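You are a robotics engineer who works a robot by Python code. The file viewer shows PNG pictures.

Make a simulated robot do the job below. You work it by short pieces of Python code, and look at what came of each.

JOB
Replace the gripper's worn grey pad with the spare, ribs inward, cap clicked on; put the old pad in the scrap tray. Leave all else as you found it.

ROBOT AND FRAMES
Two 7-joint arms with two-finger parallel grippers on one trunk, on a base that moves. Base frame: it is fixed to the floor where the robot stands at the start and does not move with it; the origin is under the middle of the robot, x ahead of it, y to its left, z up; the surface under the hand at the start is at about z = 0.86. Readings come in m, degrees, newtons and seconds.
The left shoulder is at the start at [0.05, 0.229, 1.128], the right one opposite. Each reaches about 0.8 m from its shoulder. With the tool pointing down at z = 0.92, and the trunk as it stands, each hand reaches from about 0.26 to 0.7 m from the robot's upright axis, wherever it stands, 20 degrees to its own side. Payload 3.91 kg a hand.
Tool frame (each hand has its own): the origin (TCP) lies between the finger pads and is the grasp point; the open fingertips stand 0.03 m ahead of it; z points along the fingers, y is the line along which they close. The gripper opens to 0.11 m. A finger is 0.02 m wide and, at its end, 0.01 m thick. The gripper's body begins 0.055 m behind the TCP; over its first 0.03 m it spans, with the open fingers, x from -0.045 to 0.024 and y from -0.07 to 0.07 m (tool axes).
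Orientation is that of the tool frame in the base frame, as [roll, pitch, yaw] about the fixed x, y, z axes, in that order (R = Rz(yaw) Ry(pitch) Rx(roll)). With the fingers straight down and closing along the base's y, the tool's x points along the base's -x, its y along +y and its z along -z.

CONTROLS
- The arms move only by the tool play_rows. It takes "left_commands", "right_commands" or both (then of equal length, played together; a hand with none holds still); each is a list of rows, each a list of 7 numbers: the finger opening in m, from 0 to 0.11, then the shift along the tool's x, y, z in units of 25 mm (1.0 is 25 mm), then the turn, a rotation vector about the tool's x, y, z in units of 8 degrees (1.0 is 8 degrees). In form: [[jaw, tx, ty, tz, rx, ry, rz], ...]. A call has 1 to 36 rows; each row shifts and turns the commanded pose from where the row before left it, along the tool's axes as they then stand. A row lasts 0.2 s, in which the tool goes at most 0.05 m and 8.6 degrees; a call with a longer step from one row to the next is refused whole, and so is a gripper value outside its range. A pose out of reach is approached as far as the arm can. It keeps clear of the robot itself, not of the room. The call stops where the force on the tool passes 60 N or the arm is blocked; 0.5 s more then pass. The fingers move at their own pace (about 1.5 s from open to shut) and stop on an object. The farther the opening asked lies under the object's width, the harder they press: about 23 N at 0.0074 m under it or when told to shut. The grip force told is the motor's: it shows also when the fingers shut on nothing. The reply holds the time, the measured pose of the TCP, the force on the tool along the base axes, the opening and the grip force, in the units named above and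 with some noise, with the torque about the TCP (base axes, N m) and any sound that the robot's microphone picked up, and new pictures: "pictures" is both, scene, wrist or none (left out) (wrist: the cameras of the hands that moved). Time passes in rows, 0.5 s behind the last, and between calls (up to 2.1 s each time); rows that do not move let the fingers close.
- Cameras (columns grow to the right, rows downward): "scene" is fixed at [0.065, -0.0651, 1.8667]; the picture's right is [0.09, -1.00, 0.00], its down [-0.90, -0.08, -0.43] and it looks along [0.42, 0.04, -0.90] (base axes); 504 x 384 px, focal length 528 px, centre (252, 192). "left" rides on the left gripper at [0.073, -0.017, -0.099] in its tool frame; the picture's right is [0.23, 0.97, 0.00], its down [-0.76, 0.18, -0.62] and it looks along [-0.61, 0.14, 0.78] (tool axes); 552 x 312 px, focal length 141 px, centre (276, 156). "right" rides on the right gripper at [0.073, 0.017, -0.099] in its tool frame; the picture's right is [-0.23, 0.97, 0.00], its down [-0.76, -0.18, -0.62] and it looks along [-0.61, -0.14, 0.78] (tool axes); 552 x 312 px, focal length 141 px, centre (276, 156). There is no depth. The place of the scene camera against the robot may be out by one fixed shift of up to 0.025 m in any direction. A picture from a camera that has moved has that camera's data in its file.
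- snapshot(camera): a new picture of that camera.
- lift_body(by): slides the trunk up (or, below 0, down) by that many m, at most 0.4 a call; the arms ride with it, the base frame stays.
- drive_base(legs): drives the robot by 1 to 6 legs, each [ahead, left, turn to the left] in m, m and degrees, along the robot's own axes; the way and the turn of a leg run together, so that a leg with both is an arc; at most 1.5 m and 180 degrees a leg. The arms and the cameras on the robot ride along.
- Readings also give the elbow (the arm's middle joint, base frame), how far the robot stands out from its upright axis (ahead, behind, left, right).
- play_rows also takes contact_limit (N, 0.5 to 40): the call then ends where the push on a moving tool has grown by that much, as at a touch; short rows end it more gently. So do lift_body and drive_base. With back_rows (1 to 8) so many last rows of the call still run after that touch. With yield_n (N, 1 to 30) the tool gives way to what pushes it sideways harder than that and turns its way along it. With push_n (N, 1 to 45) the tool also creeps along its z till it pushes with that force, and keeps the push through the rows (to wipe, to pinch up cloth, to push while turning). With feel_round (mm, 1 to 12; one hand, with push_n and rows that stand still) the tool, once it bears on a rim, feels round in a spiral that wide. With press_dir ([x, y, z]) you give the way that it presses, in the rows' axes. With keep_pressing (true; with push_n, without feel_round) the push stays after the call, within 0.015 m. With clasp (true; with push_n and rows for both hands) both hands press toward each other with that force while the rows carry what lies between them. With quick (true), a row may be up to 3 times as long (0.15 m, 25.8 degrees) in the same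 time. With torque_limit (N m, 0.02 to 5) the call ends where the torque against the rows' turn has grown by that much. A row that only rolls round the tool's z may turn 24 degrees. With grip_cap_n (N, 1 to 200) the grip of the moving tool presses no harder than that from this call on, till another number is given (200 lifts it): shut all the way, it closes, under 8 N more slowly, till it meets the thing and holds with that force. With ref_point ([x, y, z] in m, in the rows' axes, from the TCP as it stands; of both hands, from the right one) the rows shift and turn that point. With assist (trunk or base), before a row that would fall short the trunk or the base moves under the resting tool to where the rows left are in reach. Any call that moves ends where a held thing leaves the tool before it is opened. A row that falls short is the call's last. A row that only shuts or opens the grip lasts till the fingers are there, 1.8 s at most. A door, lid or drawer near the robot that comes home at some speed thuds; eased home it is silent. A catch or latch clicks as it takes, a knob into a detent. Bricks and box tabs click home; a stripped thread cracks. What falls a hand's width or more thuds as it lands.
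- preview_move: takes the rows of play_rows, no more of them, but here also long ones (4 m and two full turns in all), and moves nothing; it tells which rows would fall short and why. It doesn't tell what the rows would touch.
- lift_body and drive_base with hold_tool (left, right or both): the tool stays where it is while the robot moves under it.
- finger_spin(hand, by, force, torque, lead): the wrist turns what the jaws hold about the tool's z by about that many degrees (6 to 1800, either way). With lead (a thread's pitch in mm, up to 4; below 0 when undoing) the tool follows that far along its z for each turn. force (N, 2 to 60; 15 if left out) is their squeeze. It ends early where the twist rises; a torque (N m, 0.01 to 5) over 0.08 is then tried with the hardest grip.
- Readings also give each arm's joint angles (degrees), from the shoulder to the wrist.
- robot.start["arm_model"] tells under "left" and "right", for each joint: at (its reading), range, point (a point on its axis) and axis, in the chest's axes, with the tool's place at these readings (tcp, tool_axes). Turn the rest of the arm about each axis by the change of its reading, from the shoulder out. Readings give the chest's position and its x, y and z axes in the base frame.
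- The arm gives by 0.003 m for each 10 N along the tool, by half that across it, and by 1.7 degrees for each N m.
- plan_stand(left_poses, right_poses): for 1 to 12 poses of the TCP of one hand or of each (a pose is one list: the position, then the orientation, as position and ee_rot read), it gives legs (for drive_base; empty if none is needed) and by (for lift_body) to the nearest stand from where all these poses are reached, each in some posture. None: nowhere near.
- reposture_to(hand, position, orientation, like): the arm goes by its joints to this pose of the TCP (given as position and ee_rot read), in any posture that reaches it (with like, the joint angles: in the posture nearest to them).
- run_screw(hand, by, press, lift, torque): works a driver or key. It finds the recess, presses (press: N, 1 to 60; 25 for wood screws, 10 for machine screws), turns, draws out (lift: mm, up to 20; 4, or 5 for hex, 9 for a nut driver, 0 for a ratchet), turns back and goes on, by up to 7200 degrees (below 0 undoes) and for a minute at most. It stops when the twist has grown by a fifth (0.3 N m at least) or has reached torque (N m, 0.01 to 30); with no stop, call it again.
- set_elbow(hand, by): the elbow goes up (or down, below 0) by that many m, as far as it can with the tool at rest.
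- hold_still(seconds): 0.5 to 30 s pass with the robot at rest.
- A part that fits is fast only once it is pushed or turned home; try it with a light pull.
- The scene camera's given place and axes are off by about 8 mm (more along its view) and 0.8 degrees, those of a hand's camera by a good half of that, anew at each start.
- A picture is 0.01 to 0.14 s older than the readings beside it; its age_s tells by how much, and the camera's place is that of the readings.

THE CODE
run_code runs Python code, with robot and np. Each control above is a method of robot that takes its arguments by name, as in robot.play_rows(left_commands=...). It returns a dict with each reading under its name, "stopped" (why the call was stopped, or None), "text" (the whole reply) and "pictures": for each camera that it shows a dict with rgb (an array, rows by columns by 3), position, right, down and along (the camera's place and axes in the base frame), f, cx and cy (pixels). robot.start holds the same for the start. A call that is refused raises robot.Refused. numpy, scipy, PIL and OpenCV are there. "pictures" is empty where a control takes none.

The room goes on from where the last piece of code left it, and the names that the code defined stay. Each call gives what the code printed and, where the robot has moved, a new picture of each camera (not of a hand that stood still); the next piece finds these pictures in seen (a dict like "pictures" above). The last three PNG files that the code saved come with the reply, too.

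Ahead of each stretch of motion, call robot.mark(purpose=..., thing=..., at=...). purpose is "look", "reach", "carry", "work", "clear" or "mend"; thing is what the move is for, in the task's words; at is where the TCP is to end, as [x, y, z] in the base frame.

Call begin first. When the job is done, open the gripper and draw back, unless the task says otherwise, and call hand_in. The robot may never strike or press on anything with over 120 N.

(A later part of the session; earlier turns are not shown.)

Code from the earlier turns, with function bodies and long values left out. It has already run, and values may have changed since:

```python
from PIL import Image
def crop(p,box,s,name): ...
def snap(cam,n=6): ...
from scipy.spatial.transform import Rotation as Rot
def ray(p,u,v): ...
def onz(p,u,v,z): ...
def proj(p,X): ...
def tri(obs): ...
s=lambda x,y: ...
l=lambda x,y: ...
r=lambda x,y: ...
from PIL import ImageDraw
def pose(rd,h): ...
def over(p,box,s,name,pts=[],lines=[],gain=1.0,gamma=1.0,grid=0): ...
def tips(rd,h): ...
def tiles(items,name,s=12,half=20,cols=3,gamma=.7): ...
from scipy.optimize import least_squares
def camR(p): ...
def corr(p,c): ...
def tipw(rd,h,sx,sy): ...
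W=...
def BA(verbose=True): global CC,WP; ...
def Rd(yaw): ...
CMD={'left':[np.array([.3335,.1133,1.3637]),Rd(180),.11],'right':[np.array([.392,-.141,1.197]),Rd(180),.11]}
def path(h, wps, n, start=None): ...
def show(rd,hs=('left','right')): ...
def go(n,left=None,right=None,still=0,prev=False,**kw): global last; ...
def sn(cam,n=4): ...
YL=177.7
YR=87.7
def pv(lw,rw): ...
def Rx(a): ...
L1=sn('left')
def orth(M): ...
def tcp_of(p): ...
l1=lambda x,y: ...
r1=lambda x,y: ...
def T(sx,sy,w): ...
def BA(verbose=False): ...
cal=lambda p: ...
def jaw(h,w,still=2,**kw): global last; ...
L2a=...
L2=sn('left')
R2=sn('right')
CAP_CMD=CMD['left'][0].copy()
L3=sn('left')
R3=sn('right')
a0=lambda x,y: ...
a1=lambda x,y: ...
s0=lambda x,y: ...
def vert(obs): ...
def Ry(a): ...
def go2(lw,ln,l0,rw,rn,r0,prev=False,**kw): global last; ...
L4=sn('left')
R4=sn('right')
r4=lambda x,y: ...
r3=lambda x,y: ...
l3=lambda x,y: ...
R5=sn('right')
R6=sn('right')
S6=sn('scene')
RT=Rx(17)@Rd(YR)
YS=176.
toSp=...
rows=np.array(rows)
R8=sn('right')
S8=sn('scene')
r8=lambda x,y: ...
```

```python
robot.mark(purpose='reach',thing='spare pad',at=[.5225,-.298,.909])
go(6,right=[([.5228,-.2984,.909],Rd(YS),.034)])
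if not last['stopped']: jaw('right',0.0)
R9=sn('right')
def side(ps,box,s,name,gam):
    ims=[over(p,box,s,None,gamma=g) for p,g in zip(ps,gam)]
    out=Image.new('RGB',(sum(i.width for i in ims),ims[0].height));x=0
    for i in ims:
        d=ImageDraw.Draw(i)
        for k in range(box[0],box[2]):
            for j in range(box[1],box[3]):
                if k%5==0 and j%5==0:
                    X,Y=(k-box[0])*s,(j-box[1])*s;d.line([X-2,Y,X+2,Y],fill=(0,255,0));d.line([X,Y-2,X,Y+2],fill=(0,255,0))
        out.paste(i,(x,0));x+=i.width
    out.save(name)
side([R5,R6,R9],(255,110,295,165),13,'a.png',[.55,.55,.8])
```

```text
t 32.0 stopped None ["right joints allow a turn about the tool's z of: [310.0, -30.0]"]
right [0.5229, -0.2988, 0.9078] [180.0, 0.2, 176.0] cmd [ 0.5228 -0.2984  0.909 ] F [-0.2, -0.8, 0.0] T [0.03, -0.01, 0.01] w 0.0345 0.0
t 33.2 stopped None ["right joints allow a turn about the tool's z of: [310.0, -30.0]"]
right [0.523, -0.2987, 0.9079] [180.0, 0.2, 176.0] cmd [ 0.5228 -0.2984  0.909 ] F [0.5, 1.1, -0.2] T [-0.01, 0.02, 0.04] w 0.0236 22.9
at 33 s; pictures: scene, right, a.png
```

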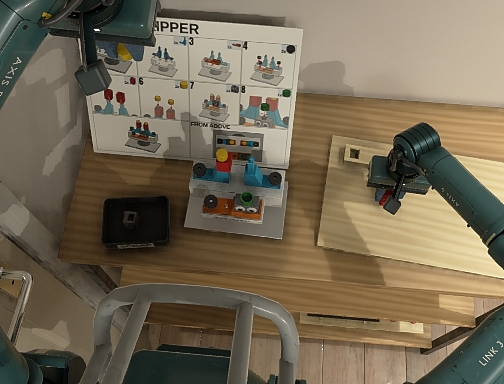

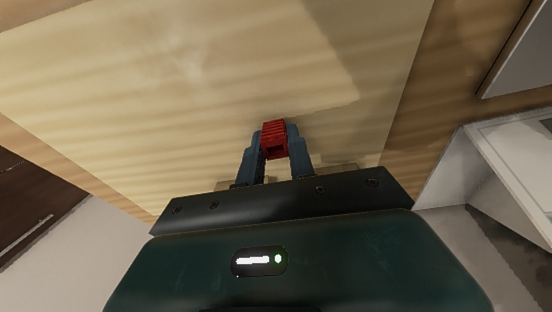

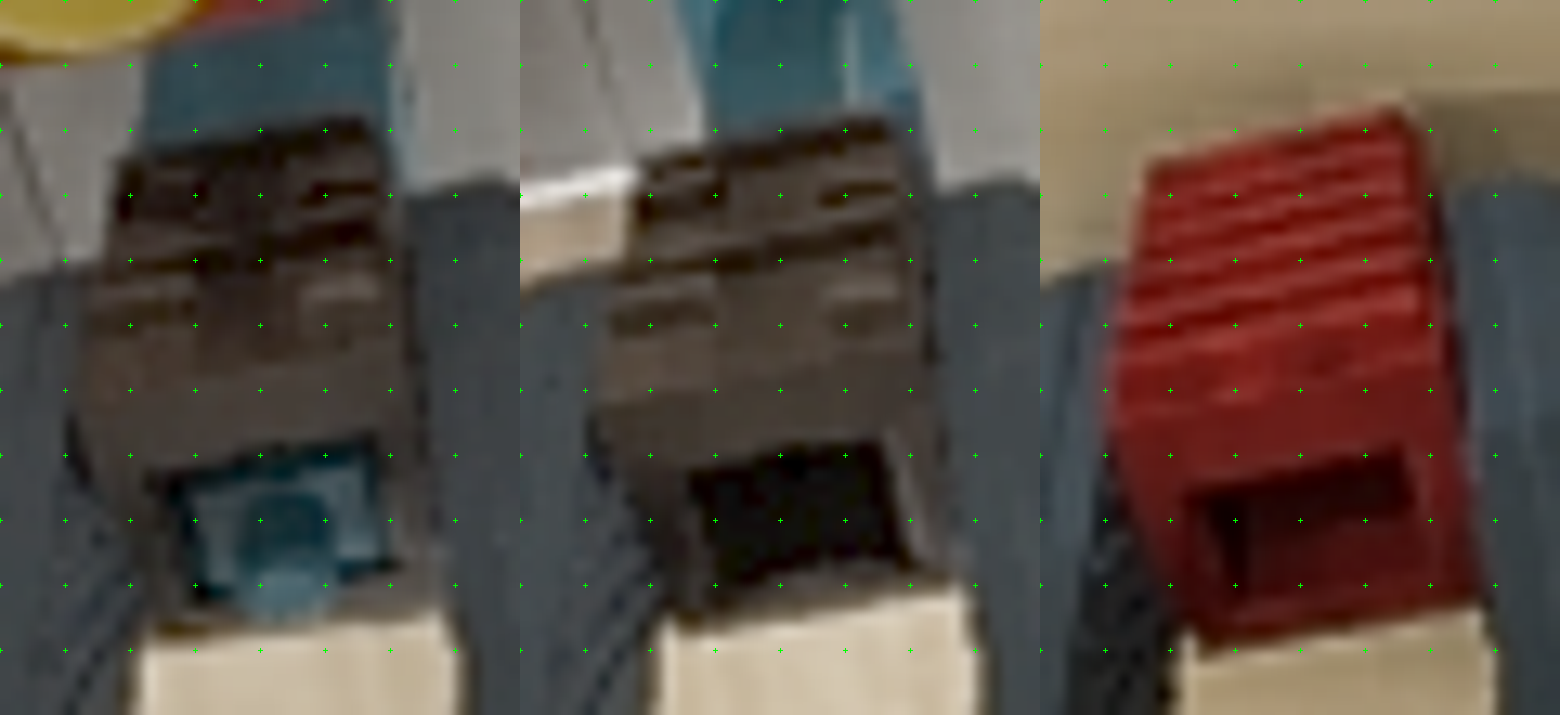

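```python
P_UP=np.array([.503,-.0205,1.096])
toPost=[([.522,-.295,.95],Rd(YS-2),0.),([.514,-.22,1.07],Rd(145),0.),([.505,-.07,1.115],Rd(98),0.),(P_UP+[0,-.003,.010],Rd(YR),0.),(P_UP,Rd(YR),0.)]
rows,_=path('right',toPost,22);rows=np.array(rows);print(np.linalg.norm(rows[:,1:4],axis=1).max()*25,np.linalg.norm(rows[:,4:],axis=1).max()*8)
go(22,right=toPost,prev=True)
robot.mark(purpose='carry',thing='spare pad',at=[.503,-.0205,1.04])
go(22,right=toPost)
R10=sn('right');S10=sn('scene')
print(tcp_of(R6)[0],tcp_of(R10)[0])
side([R6,R10],(245,60,305,165),11,'a.png',[.6,.6])
side([R9,R10],(255,110,295,165),13,'b.png',[.8,.6])
side([S6,S10],(205,130,275,200),10,'c.png',[.7,.7])
```

```text
27.01303076295791 7.570839317804883
every row is in reach
t 38.0 stopped None ["right joints allow a turn about the tool's z of: [220.0, -140.0]"]
right [0.504, -0.0203, 1.0945] [179.9, 0.1, 87.6] cmd [ 0.503  -0.0205  1.096 ] F [0.5, -0.2, -0.4] T [0.01, 0.02, 0.0] w 0.0236 22.6
[ 0.5042 -0.0223  1.0966] [ 0.5026 -0.0193  1.0956]
at 38 s; pictures: scene, right, a.png, b.png, c.png
```

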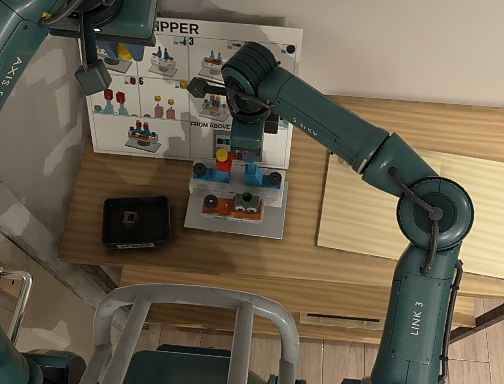

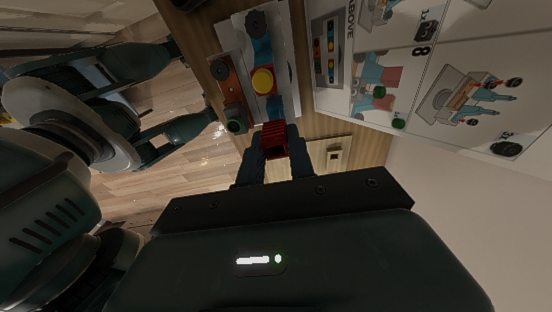

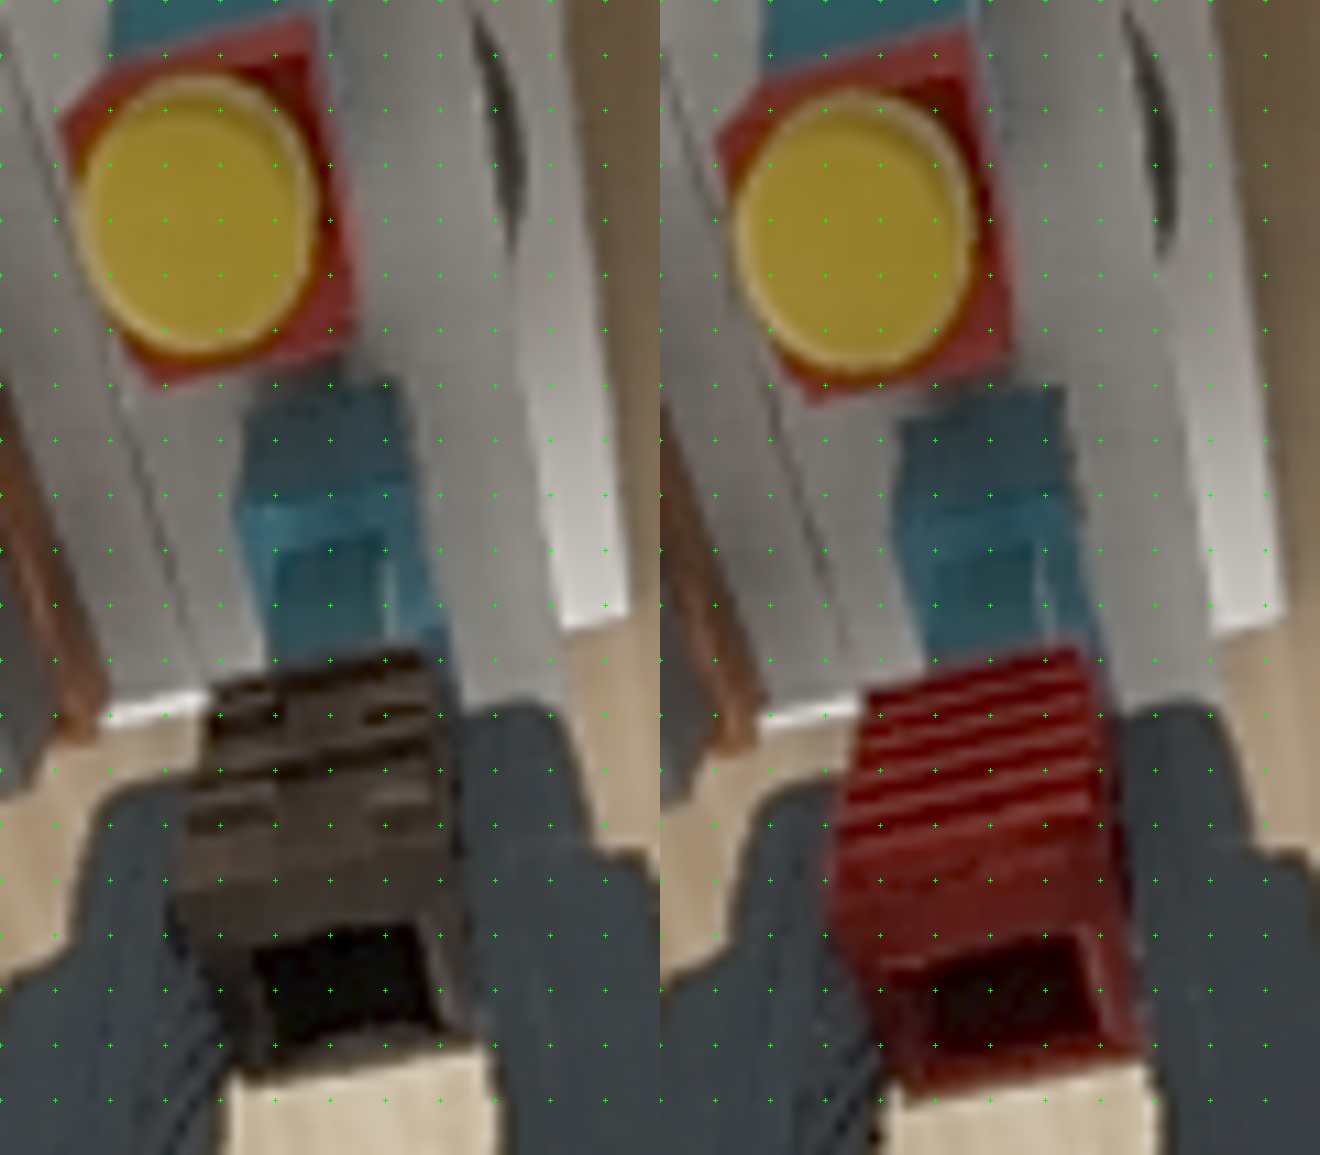

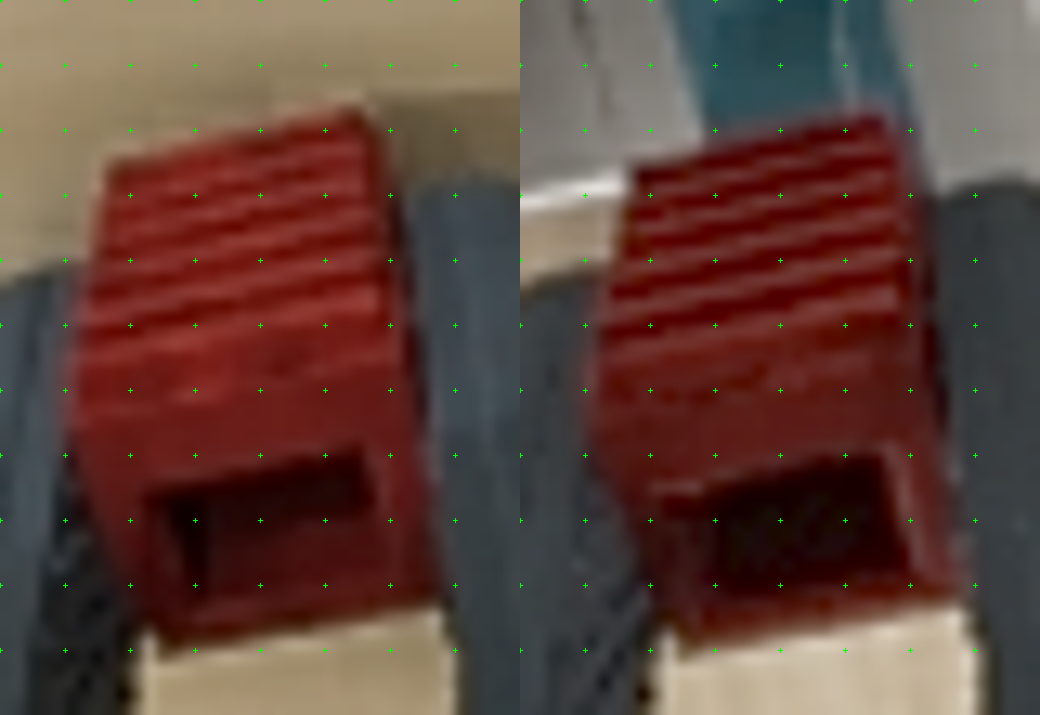

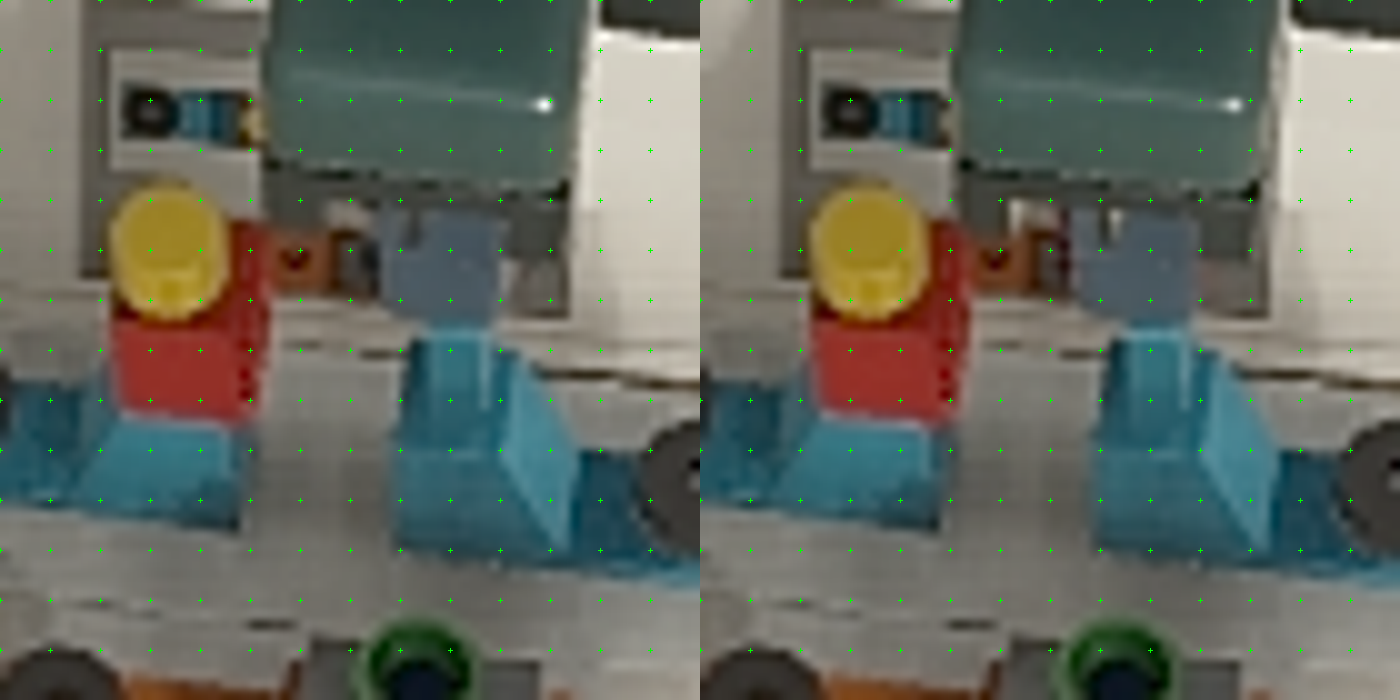

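```python
robot.mark(purpose='work',thing='spare pad',at=[.503,-.0207,1.039])
go(13,right=[([.503,-.0207,1.088],Rd(YR),0.),([.503,-.0207,1.035],Rd(YR),0.)],contact_limit=5)
R11=sn('right');S11=sn('scene');L11=sn('left')
side([R5,R11],(245,90,305,165),12,'a.png',[.6,.6])
side([L4,L11],(200,0,280,70),9,'b.png',[.7,.7])
```

```text
t 40.1 stopped stopped in row 7 (right hand): the force on the tool changed by as much as was asked; the commanded pose now lies on the row's line, as far along as the tool got ["right joints allow a turn about the tool's z of: [220.0, -140.0]", "stopped in row 7 (right hand): the force on the tool changed by as much as was asked; the commanded pose now lies on the row's line, as far along as the tool got"]
right [0.5027, -0.0221, 1.0716] [180.0, 0.1, 87.6] cmd [ 0.5027 -0.0221  1.0716] F [-0.2, 0.5, -0.1] T [0.01, 0.07, -0.04] w 0.0236 22.6
at 40 s; pictures: scene, right, a.png, b.png
```

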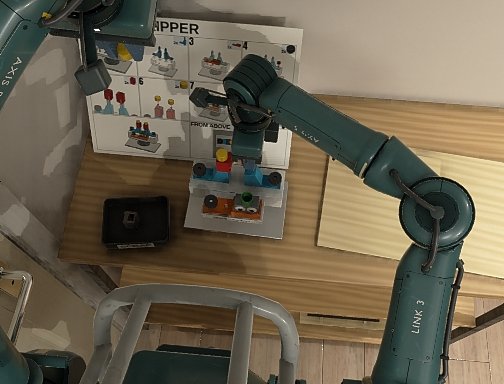

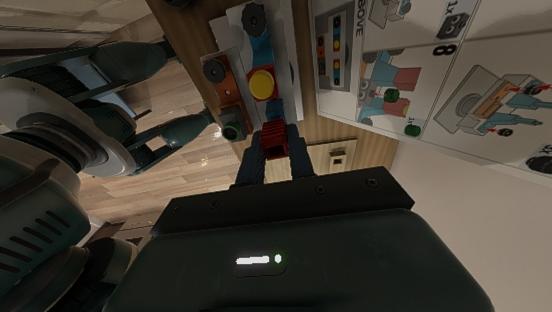

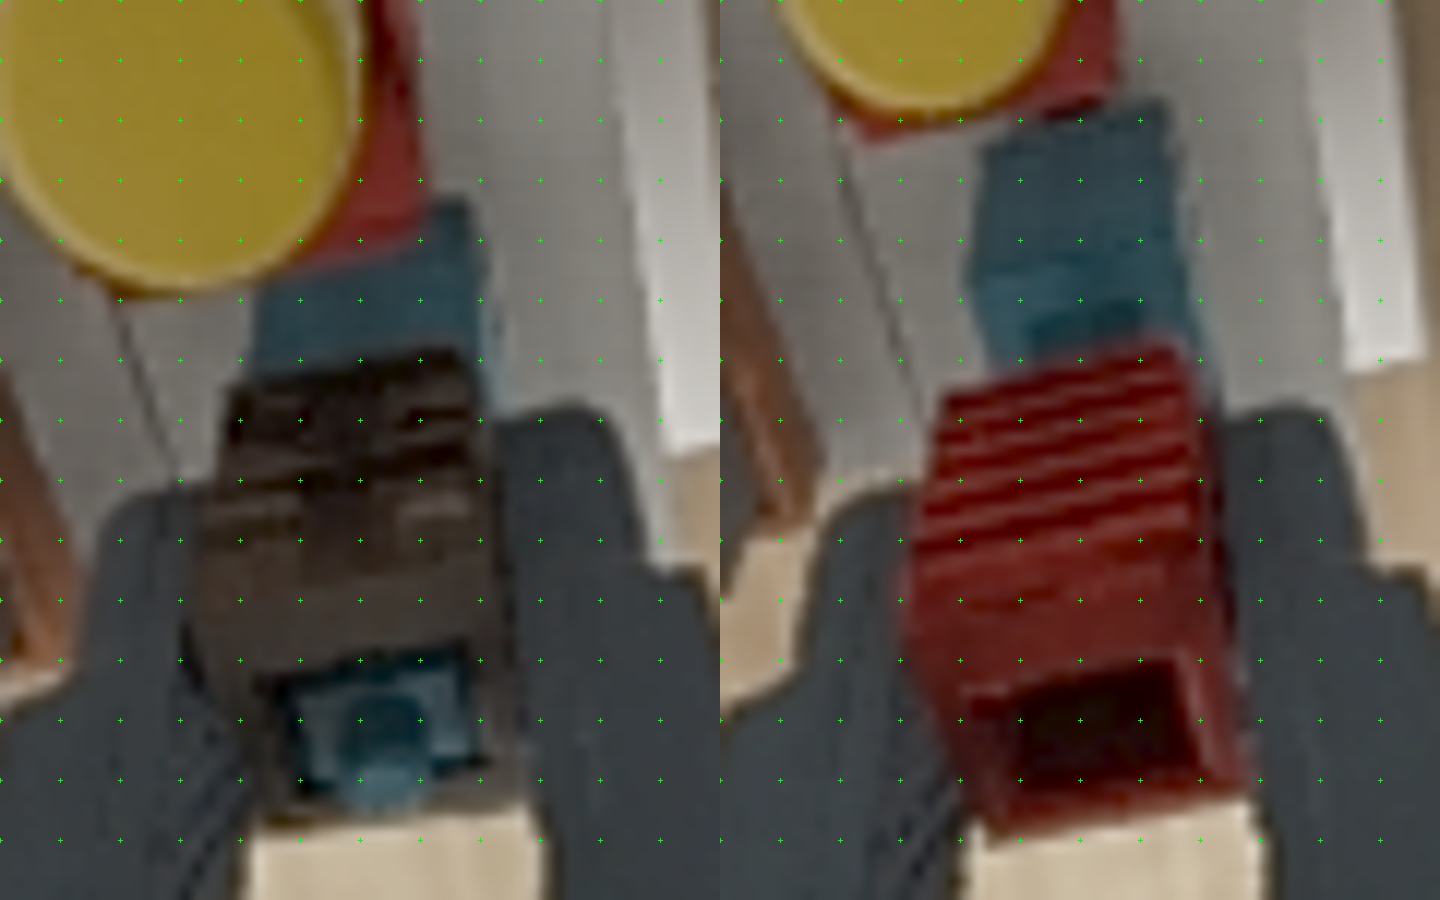

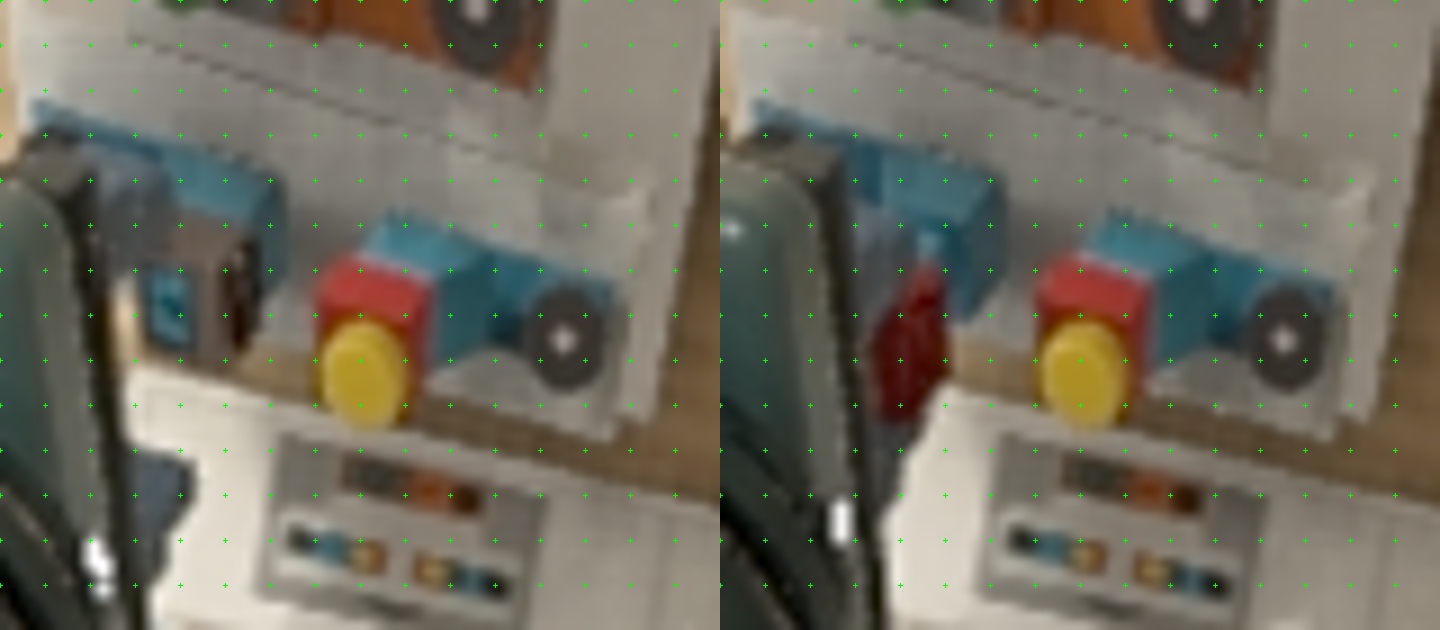

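```python
robot.mark(purpose='work',thing='spare pad',at=[.503,-.021,1.039])
last=robot.play_rows(right_commands=[[0.]*7]*8,push_n=9,feel_round=2)
CMD['right'][0]=np.array(last['right_position']);show(last,['right'])
R12=sn('right');S12=sn('scene');L12=sn('left')
side([R5,R12],(245,90,305,165),12,'a.png',[.6,.6])
side([L4,L12],(200,0,280,70),9,'b.png',[.7,.7])
```

```text
t 59.5 stopped None ["right joints allow a turn about the tool's z of: [220.0, -140.0]", 'the right tool went since the first touch: [0.0004, 0.0001, 0.0]']
right [0.5025, -0.0222, 1.0375] [-179.9, 0.2, 87.5] cmd [ 0.5025 -0.0222  1.0375] F [-3.8, 0.1, 8.2] T [-0.02, 0.03, 0.02] w 0.0236 23.0
at 59 s; pictures: scene, right, a.png, b.png
```

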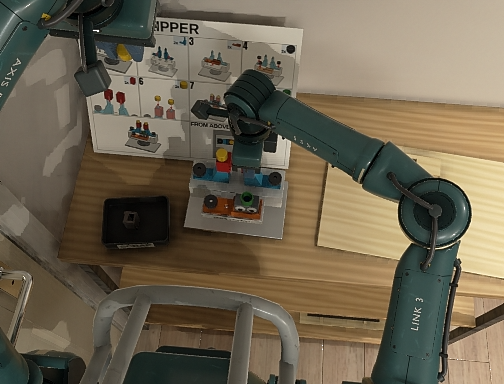

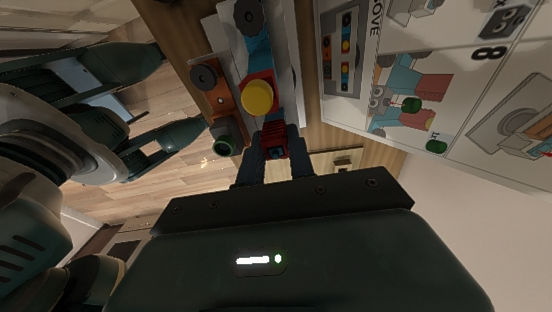

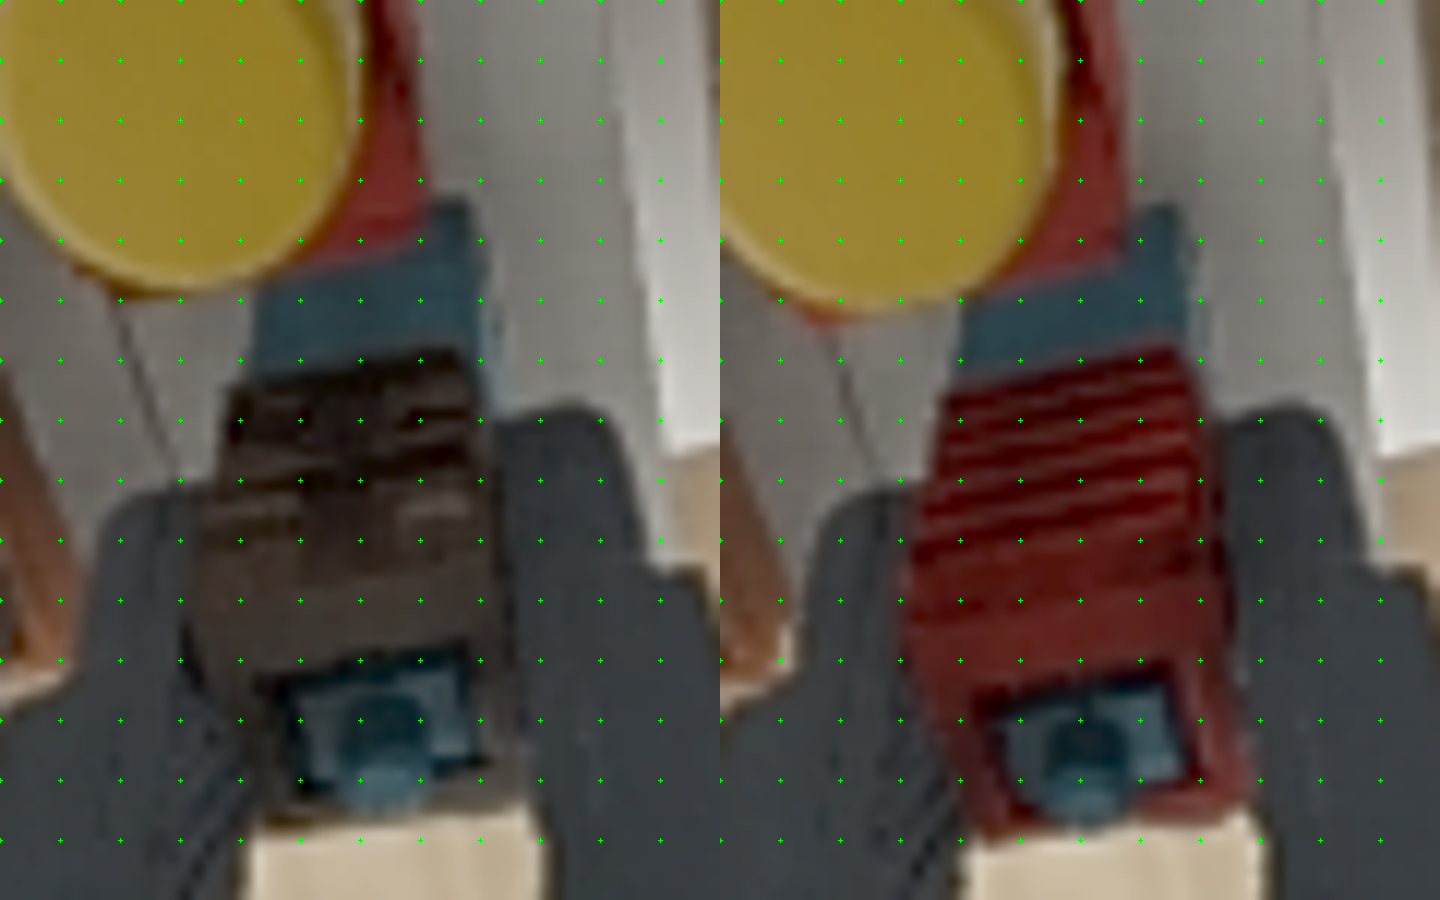

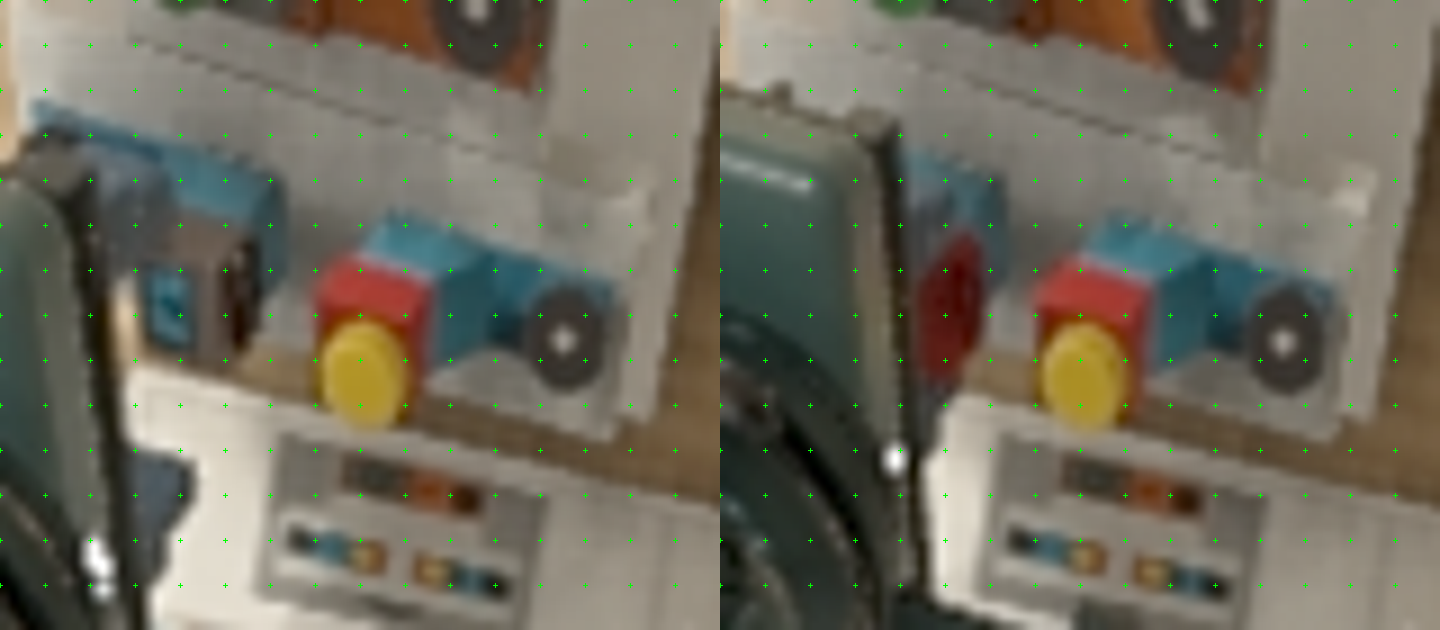

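```python
robot.mark(purpose='clear',thing='spare pad',at=[.46,-.23,1.13])
jaw('right',.042,still=0)
CMD['right'][0]=np.array(last['right_position']);p0=CMD['right'][0].copy()
rw=[(p0+[0,0,.045],Rd(YR),.044),([.498,-.06,1.118],Rd(100),.046),([.46,-.23,1.13],Rd(170),.05)]
rows,_=path('right',rw,19);rows=np.array(rows);print(np.linalg.norm(rows[:,1:4],axis=1).max()*25,np.linalg.norm(rows[:,4:],axis=1).max()*8)
robot.mark(purpose='carry',thing='cap',at=[.5025,-.0225,1.0675])
go2([([.503,-.017,1.14],Rd(YL),0.),(CAP_CMD+[0,0,.022],Rd(YL),0.)],16,10,rw,19,0)
L13=sn('left');R13=sn('right');S13=sn('scene')
side([L3,L13],(230,80,335,160),7,'a.png',[.8,.8])
side([R3,R13],(400,40,500,110),8,'b.png',[.8,.8])
```

```text
t 60.9 stopped None ["right joints allow a turn about the tool's z of: [220.0, -140.0]"]
right [0.5024, -0.0222, 1.0376] [180.0, 0.2, 87.5] cmd [ 0.5025 -0.0222  1.0375] F [0.8, 0.9, -0.1] T [0.0, 0.03, -0.01] w 0.0416 0.0
27.76076751250142 7.168217820363409
every row is in reach ['stopped', 'text', 'every row is in reach', 'pictures']
t 66.5 stopped None ["left joints allow a turn about the tool's z of: [50.0, -310.0]", "right joints allow a turn about the tool's z of: [310.0, -50.0]"]
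left [0.5017, -0.0213, 1.0884] [-179.9, 0.0, 177.7] cmd [ 0.5028 -0.0226  1.0888] F [0.4, 0.3, 0.3] T [0.0, 0.03, -0.04] w 0.019 23.1
right [0.4636, -0.2302, 1.1272] [179.9, 0.2, 170.1] cmd [ 0.46 -0.23  1.13] F [-0.2, -0.6, -0.8] T [0.0, -0.01, 0.01] w 0.0507 0.1
[0.2985, 0.1996, 1.31] [0.2602, -0.4336, 1.2279] [0.549, 0.295, 0.295, 0.497]
at 67 s; pictures: scene, right, left, a.png, b.png
```

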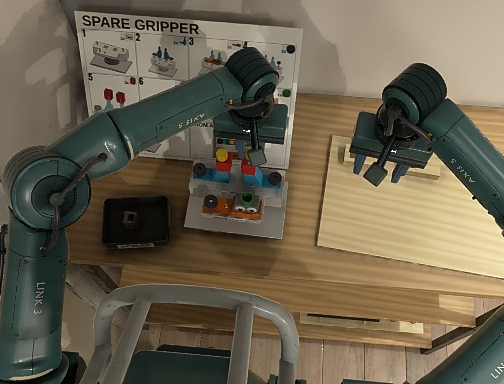

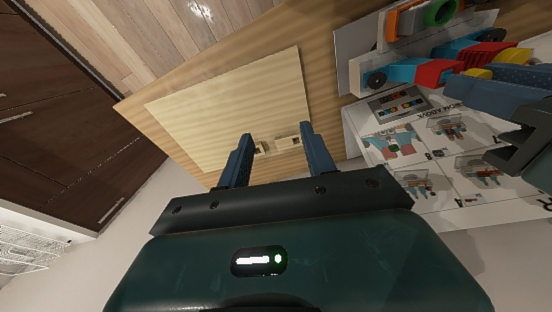

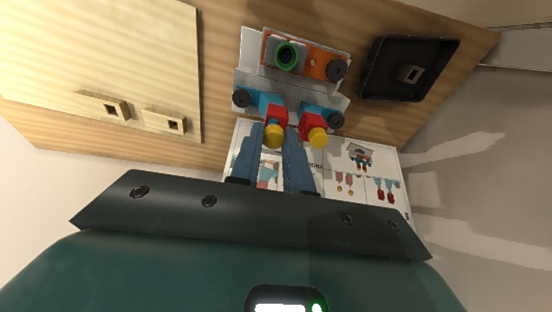

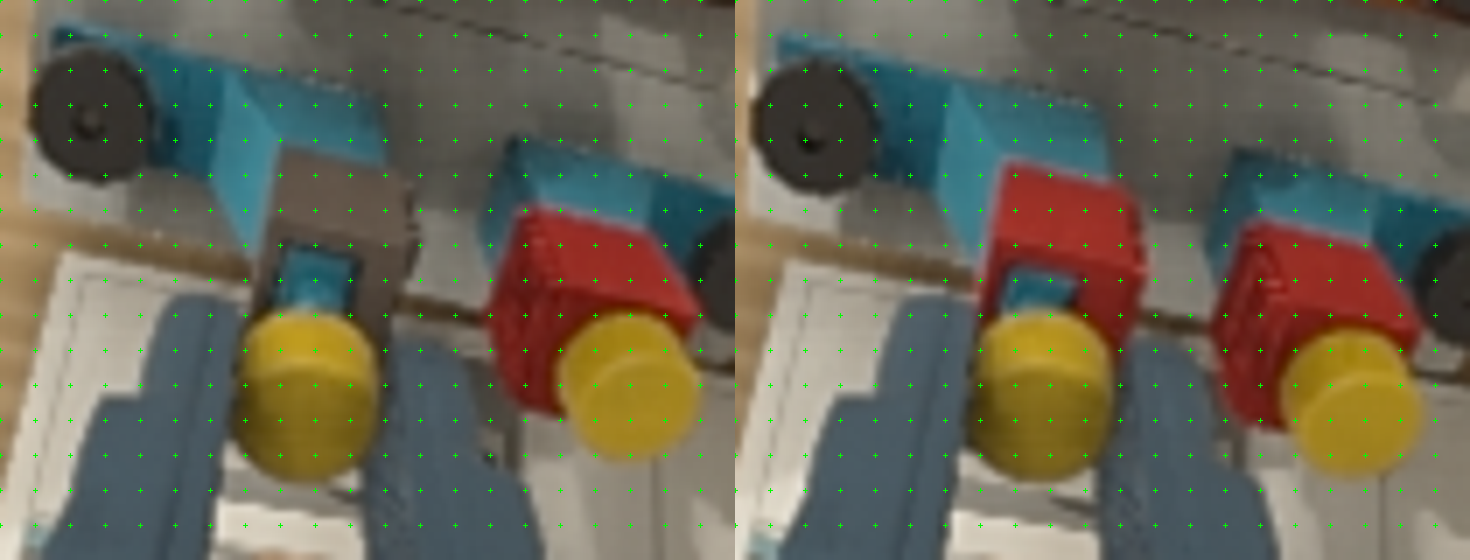

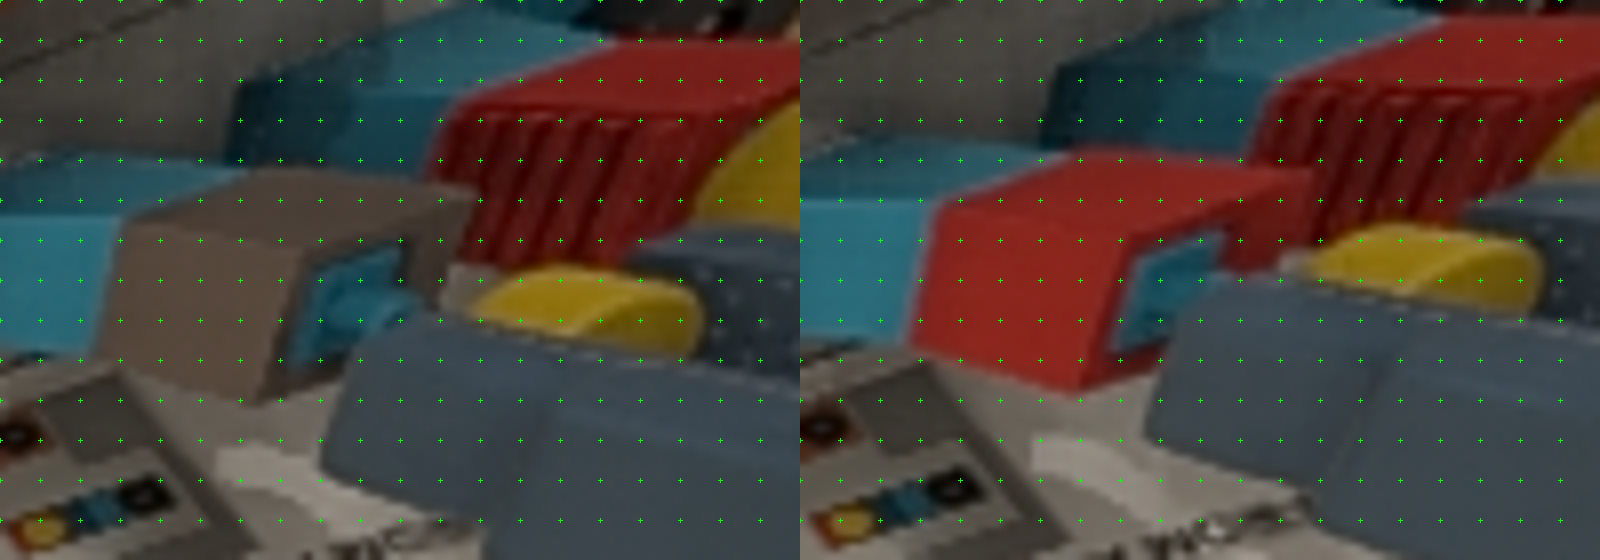

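```python
import cv2
def gray(p):
    g=cv2.cvtColor(p['rgb'],cv2.COLOR_RGB2GRAY).astype(np.float32);g=np.log(g+10)
    g=cv2.resize(g,None,fx=3,fy=3,interpolation=cv2.INTER_CUBIC);g=g-cv2.GaussianBlur(g,(0,0),14)
    return np.clip(128+g*130,0,255).astype(np.uint8)
mask=np.zeros((312,552),np.uint8);mask[4:160,4:548]=255
cv2.fillPoly(mask,[np.array([[248,115],[302,121],[322,200],[222,200]]),np.array([[85,50],[145,50],[145,90],[85,90]]),np.array([[390,55],[435,55],[435,95],[390,95]])],0)
mask3=cv2.resize(mask,None,fx=3,fy=3,interpolation=cv2.INTER_NEAREST)
def rel(A,B,dz):
    a,b=gray(A),gray(B)
    p=cv2.goodFeaturesToTrack(a,300,.02,10,mask=mask3,blockSize=9)
    q,s1,_=cv2.calcOpticalFlowPyrLK(a,b,p,None,winSize=(23,23),maxLevel=4)
    p2,s2,_=cv2.calcOpticalFlowPyrLK(b,a,q,None,winSize=(23,23),maxLevel=4)
    ok=(s1[:,0]&s2[:,0]).astype(bool)&(np.linalg.norm(p2-p,axis=2)[:,0]<1)
    p=(p[ok,0]+.5)/3;q=(q[ok,0]+.5)/3
    ca=cal(A);da=np.array([ray(ca,*u)[1] for u in p]);db=np.array([ray(ca,*u)[1] for u in q])
    r0=Rot.from_matrix(camR(B)@camR(A).T).as_rotvec()
    def res(x):
        t=np.array([x[0],x[1],dz]);n=np.cross(t,da);n/=np.linalg.norm(n,axis=1)[:,None]
        return np.r_[(n*Rot.from_rotvec(x[2:]).apply(db)).sum(1)*141/.15,(x[2:]-r0)/.003]
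    z=least_squares(res,np.r_[0,0,r0],loss='cauchy',x_scale=.001)
    lever=np.array([.5013,-.023,1.036])-ca['position']
    print(len(p),'cam shift',z.x[:2]*1e3,'rot',np.degrees(z.x[2:]),'at cap',(np.r_[z.x[:2],dz]+np.cross(z.x[2:],lever))*1e3,'sd',np.sqrt(np.diag(np.linalg.inv(z.jac.T@z.jac)))[:2]*1e3,np.median(abs(z.fun)))
rel(L2,L13,.021);rel(L2,L3,.0225);rel(L2,L1,.0275)
print(tcp_of(L13)[0],tcp_of(L3)[0],tcp_of(L2a)[0])
```

```text
225 cam shift [-1.3846  0.8861] rot [0.0239 0.0777 0.2554] at cap [-1.5912  1.2358 20.9129] sd [0.1818 0.2532] 0.9445196749638864
221 cam shift [0.7293 0.184 ] rot [-0.2304  0.0356  0.0448] at cap [ 0.6467 -0.2514 22.4204] sd [0.0625 0.1968] 0.7718901537806091
209 cam shift [0.1806 0.3907] rot [0.3418 0.0636 0.0602] at cap [ 0.0361  1.1847 27.4819] sd [0.1411 0.2978] 0.9205307676927748
[ 0.5004 -0.0213  1.0892] [ 0.5028 -0.024   1.0898] [ 0.5021 -0.0235  1.0684]
at 67 s; pictures: none, as the robot has not moved
```

```python
robot.mark(purpose='carry',thing='cap',at=[.5025,-.0225,1.0675])
C2=CAP_CMD+[.001,-.001,0]
go(7,left=[(C2+[0,0,.016],Rd(YL),0.),(C2+[0,0,-.001],Rd(YL),0.)],contact_limit=4)
L14=sn('left');R14=sn('right')
print(tcp_of(L14)[0])
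side([L2,L14],(230,80,335,160),7,'a.png',[.8,.8])
side([R2,R14],(400,40,500,110),8,'b.png',[.8,.8])
```

```text
t 68.3 stopped stopped in row 7 (left hand): the force on the tool changed by as much as was asked; the commanded pose now lies on the row's line, as far along as the tool got ["left joints allow a turn about the tool's z of: [50.0, -310.0]", "stopped in row 7 (left hand): the force on the tool changed by as much as was asked; the commanded pose now lies on the row's line, as far along as the tool got"]
left [0.5036, -0.0237, 1.0727] [-180.0, 0.0, 177.7] cmd [ 0.5036 -0.0237  1.0727] F [-0.1, -0.6, 0.5] T [0.09, -0.02, 0.04] w 0.019 23.1
[ 0.5021 -0.0241  1.0724]
at 68 s; pictures: scene, left, a.png, b.png
```

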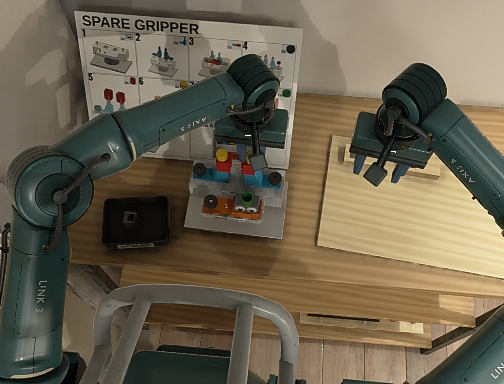

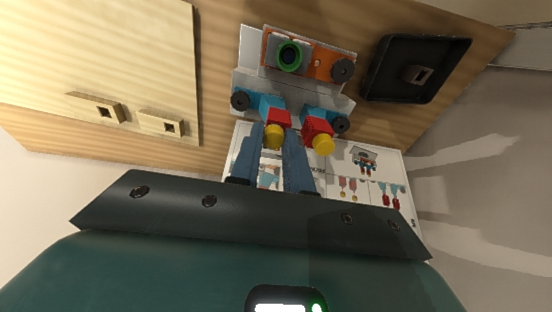

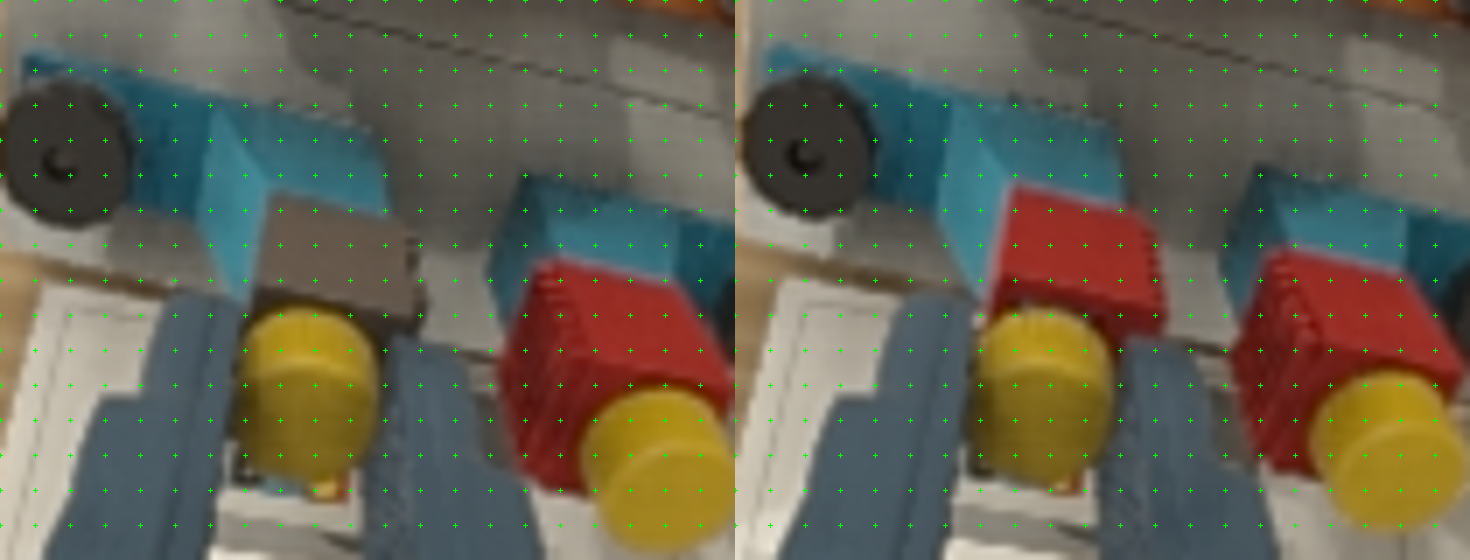

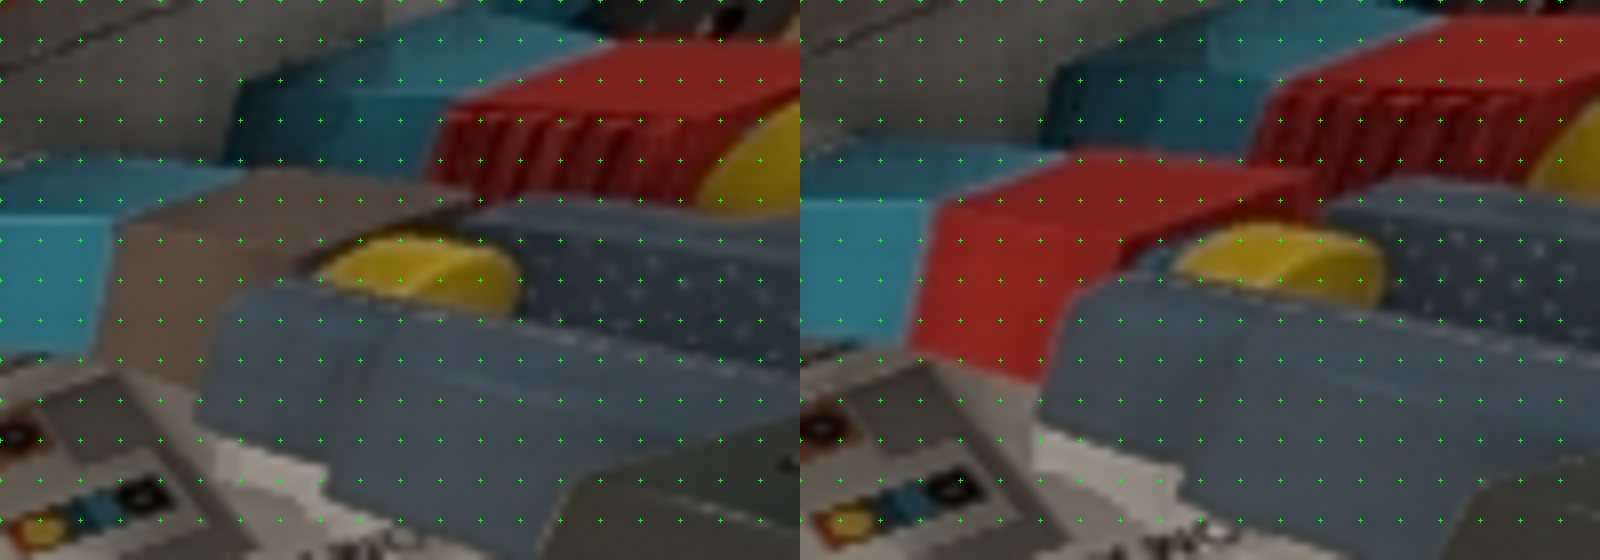

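```python
rel(L2,L14,.0045);rel(L2a,L14,.0045);rel(L3,L14,-.018)
print(tri([(cal(R4),255+555/24,95+845/24),(cal(S8),80+1027/6,120+233/6),(cal(R3),330+850/7,20+420/7)]))
side([L2,L14],(255,100,300,150),16,'a.png',[.8,.8])
```

```text
254 cam shift [ 0.2904 -0.0298] rot [-0.2418  0.1872  0.3246] at cap [-0.1594 -0.1615  4.2409] sd [0.0031 0.0984] 0.6893581326415809
257 cam shift [0.2866 0.1666] rot [-0.2827  0.1886  0.3442] at cap [-0.1703 -0.0292  4.232 ] sd [0.0103 0.0922] 0.7205397838084839
228 cam shift [-0.3385 -1.0447] rot [0.2533 0.1771 0.235 ] at cap [ -0.821   -0.1409 -18.1608] sd [0.1718 0.1133] 0.7874799364567945
(array([ 0.5014, -0.0234,  1.0439]), [array([-0.7, -0. ]), array([-0. , -0.8]), array([-0.8, -0.3])])
at 68 s; pictures: a.png
```

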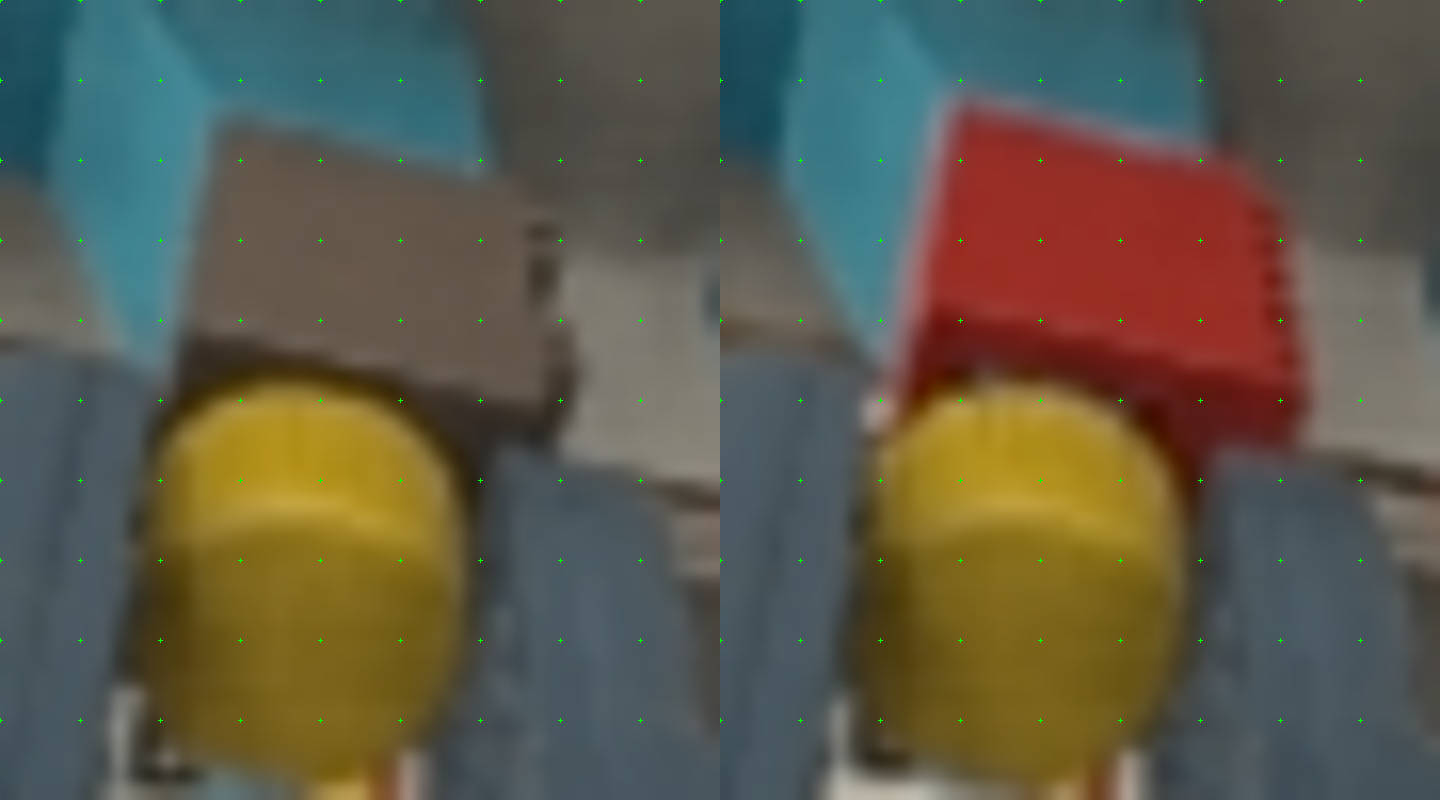

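```python
robot.mark(purpose='work',thing='cap',at=[.5025,-.0228,1.0675])
p0=CMD['left'][0].copy()
go(6,left=[(p0+[0,.0005,-.002],Rd(YL),0.),(p0+[0,.0006,-.0105],Rd(YL),0.)],contact_limit=25,still=2)
L15=sn('left');R15=sn('right')
print(tcp_of(L15)[0])
side([L2,L15],(230,80,335,160),7,'a.png',[.8,.8])
side([R2,R15],(400,40,500,110),8,'b.png',[.8,.8])
```

```text
t 70.1 stopped None ["left joints allow a turn about the tool's z of: [50.0, -310.0]", 'heard: snap']
left [0.5028, -0.022, 1.0663] [179.9, 0.1, 177.8] cmd [ 0.5036 -0.0231  1.0622] F [-0.3, 1.1, 9.6] T [0.07, 0.04, -0.04] w 0.019 23.0
[ 0.5032 -0.0236  1.0664]
at 70 s; pictures: scene, left, a.png, b.png
```

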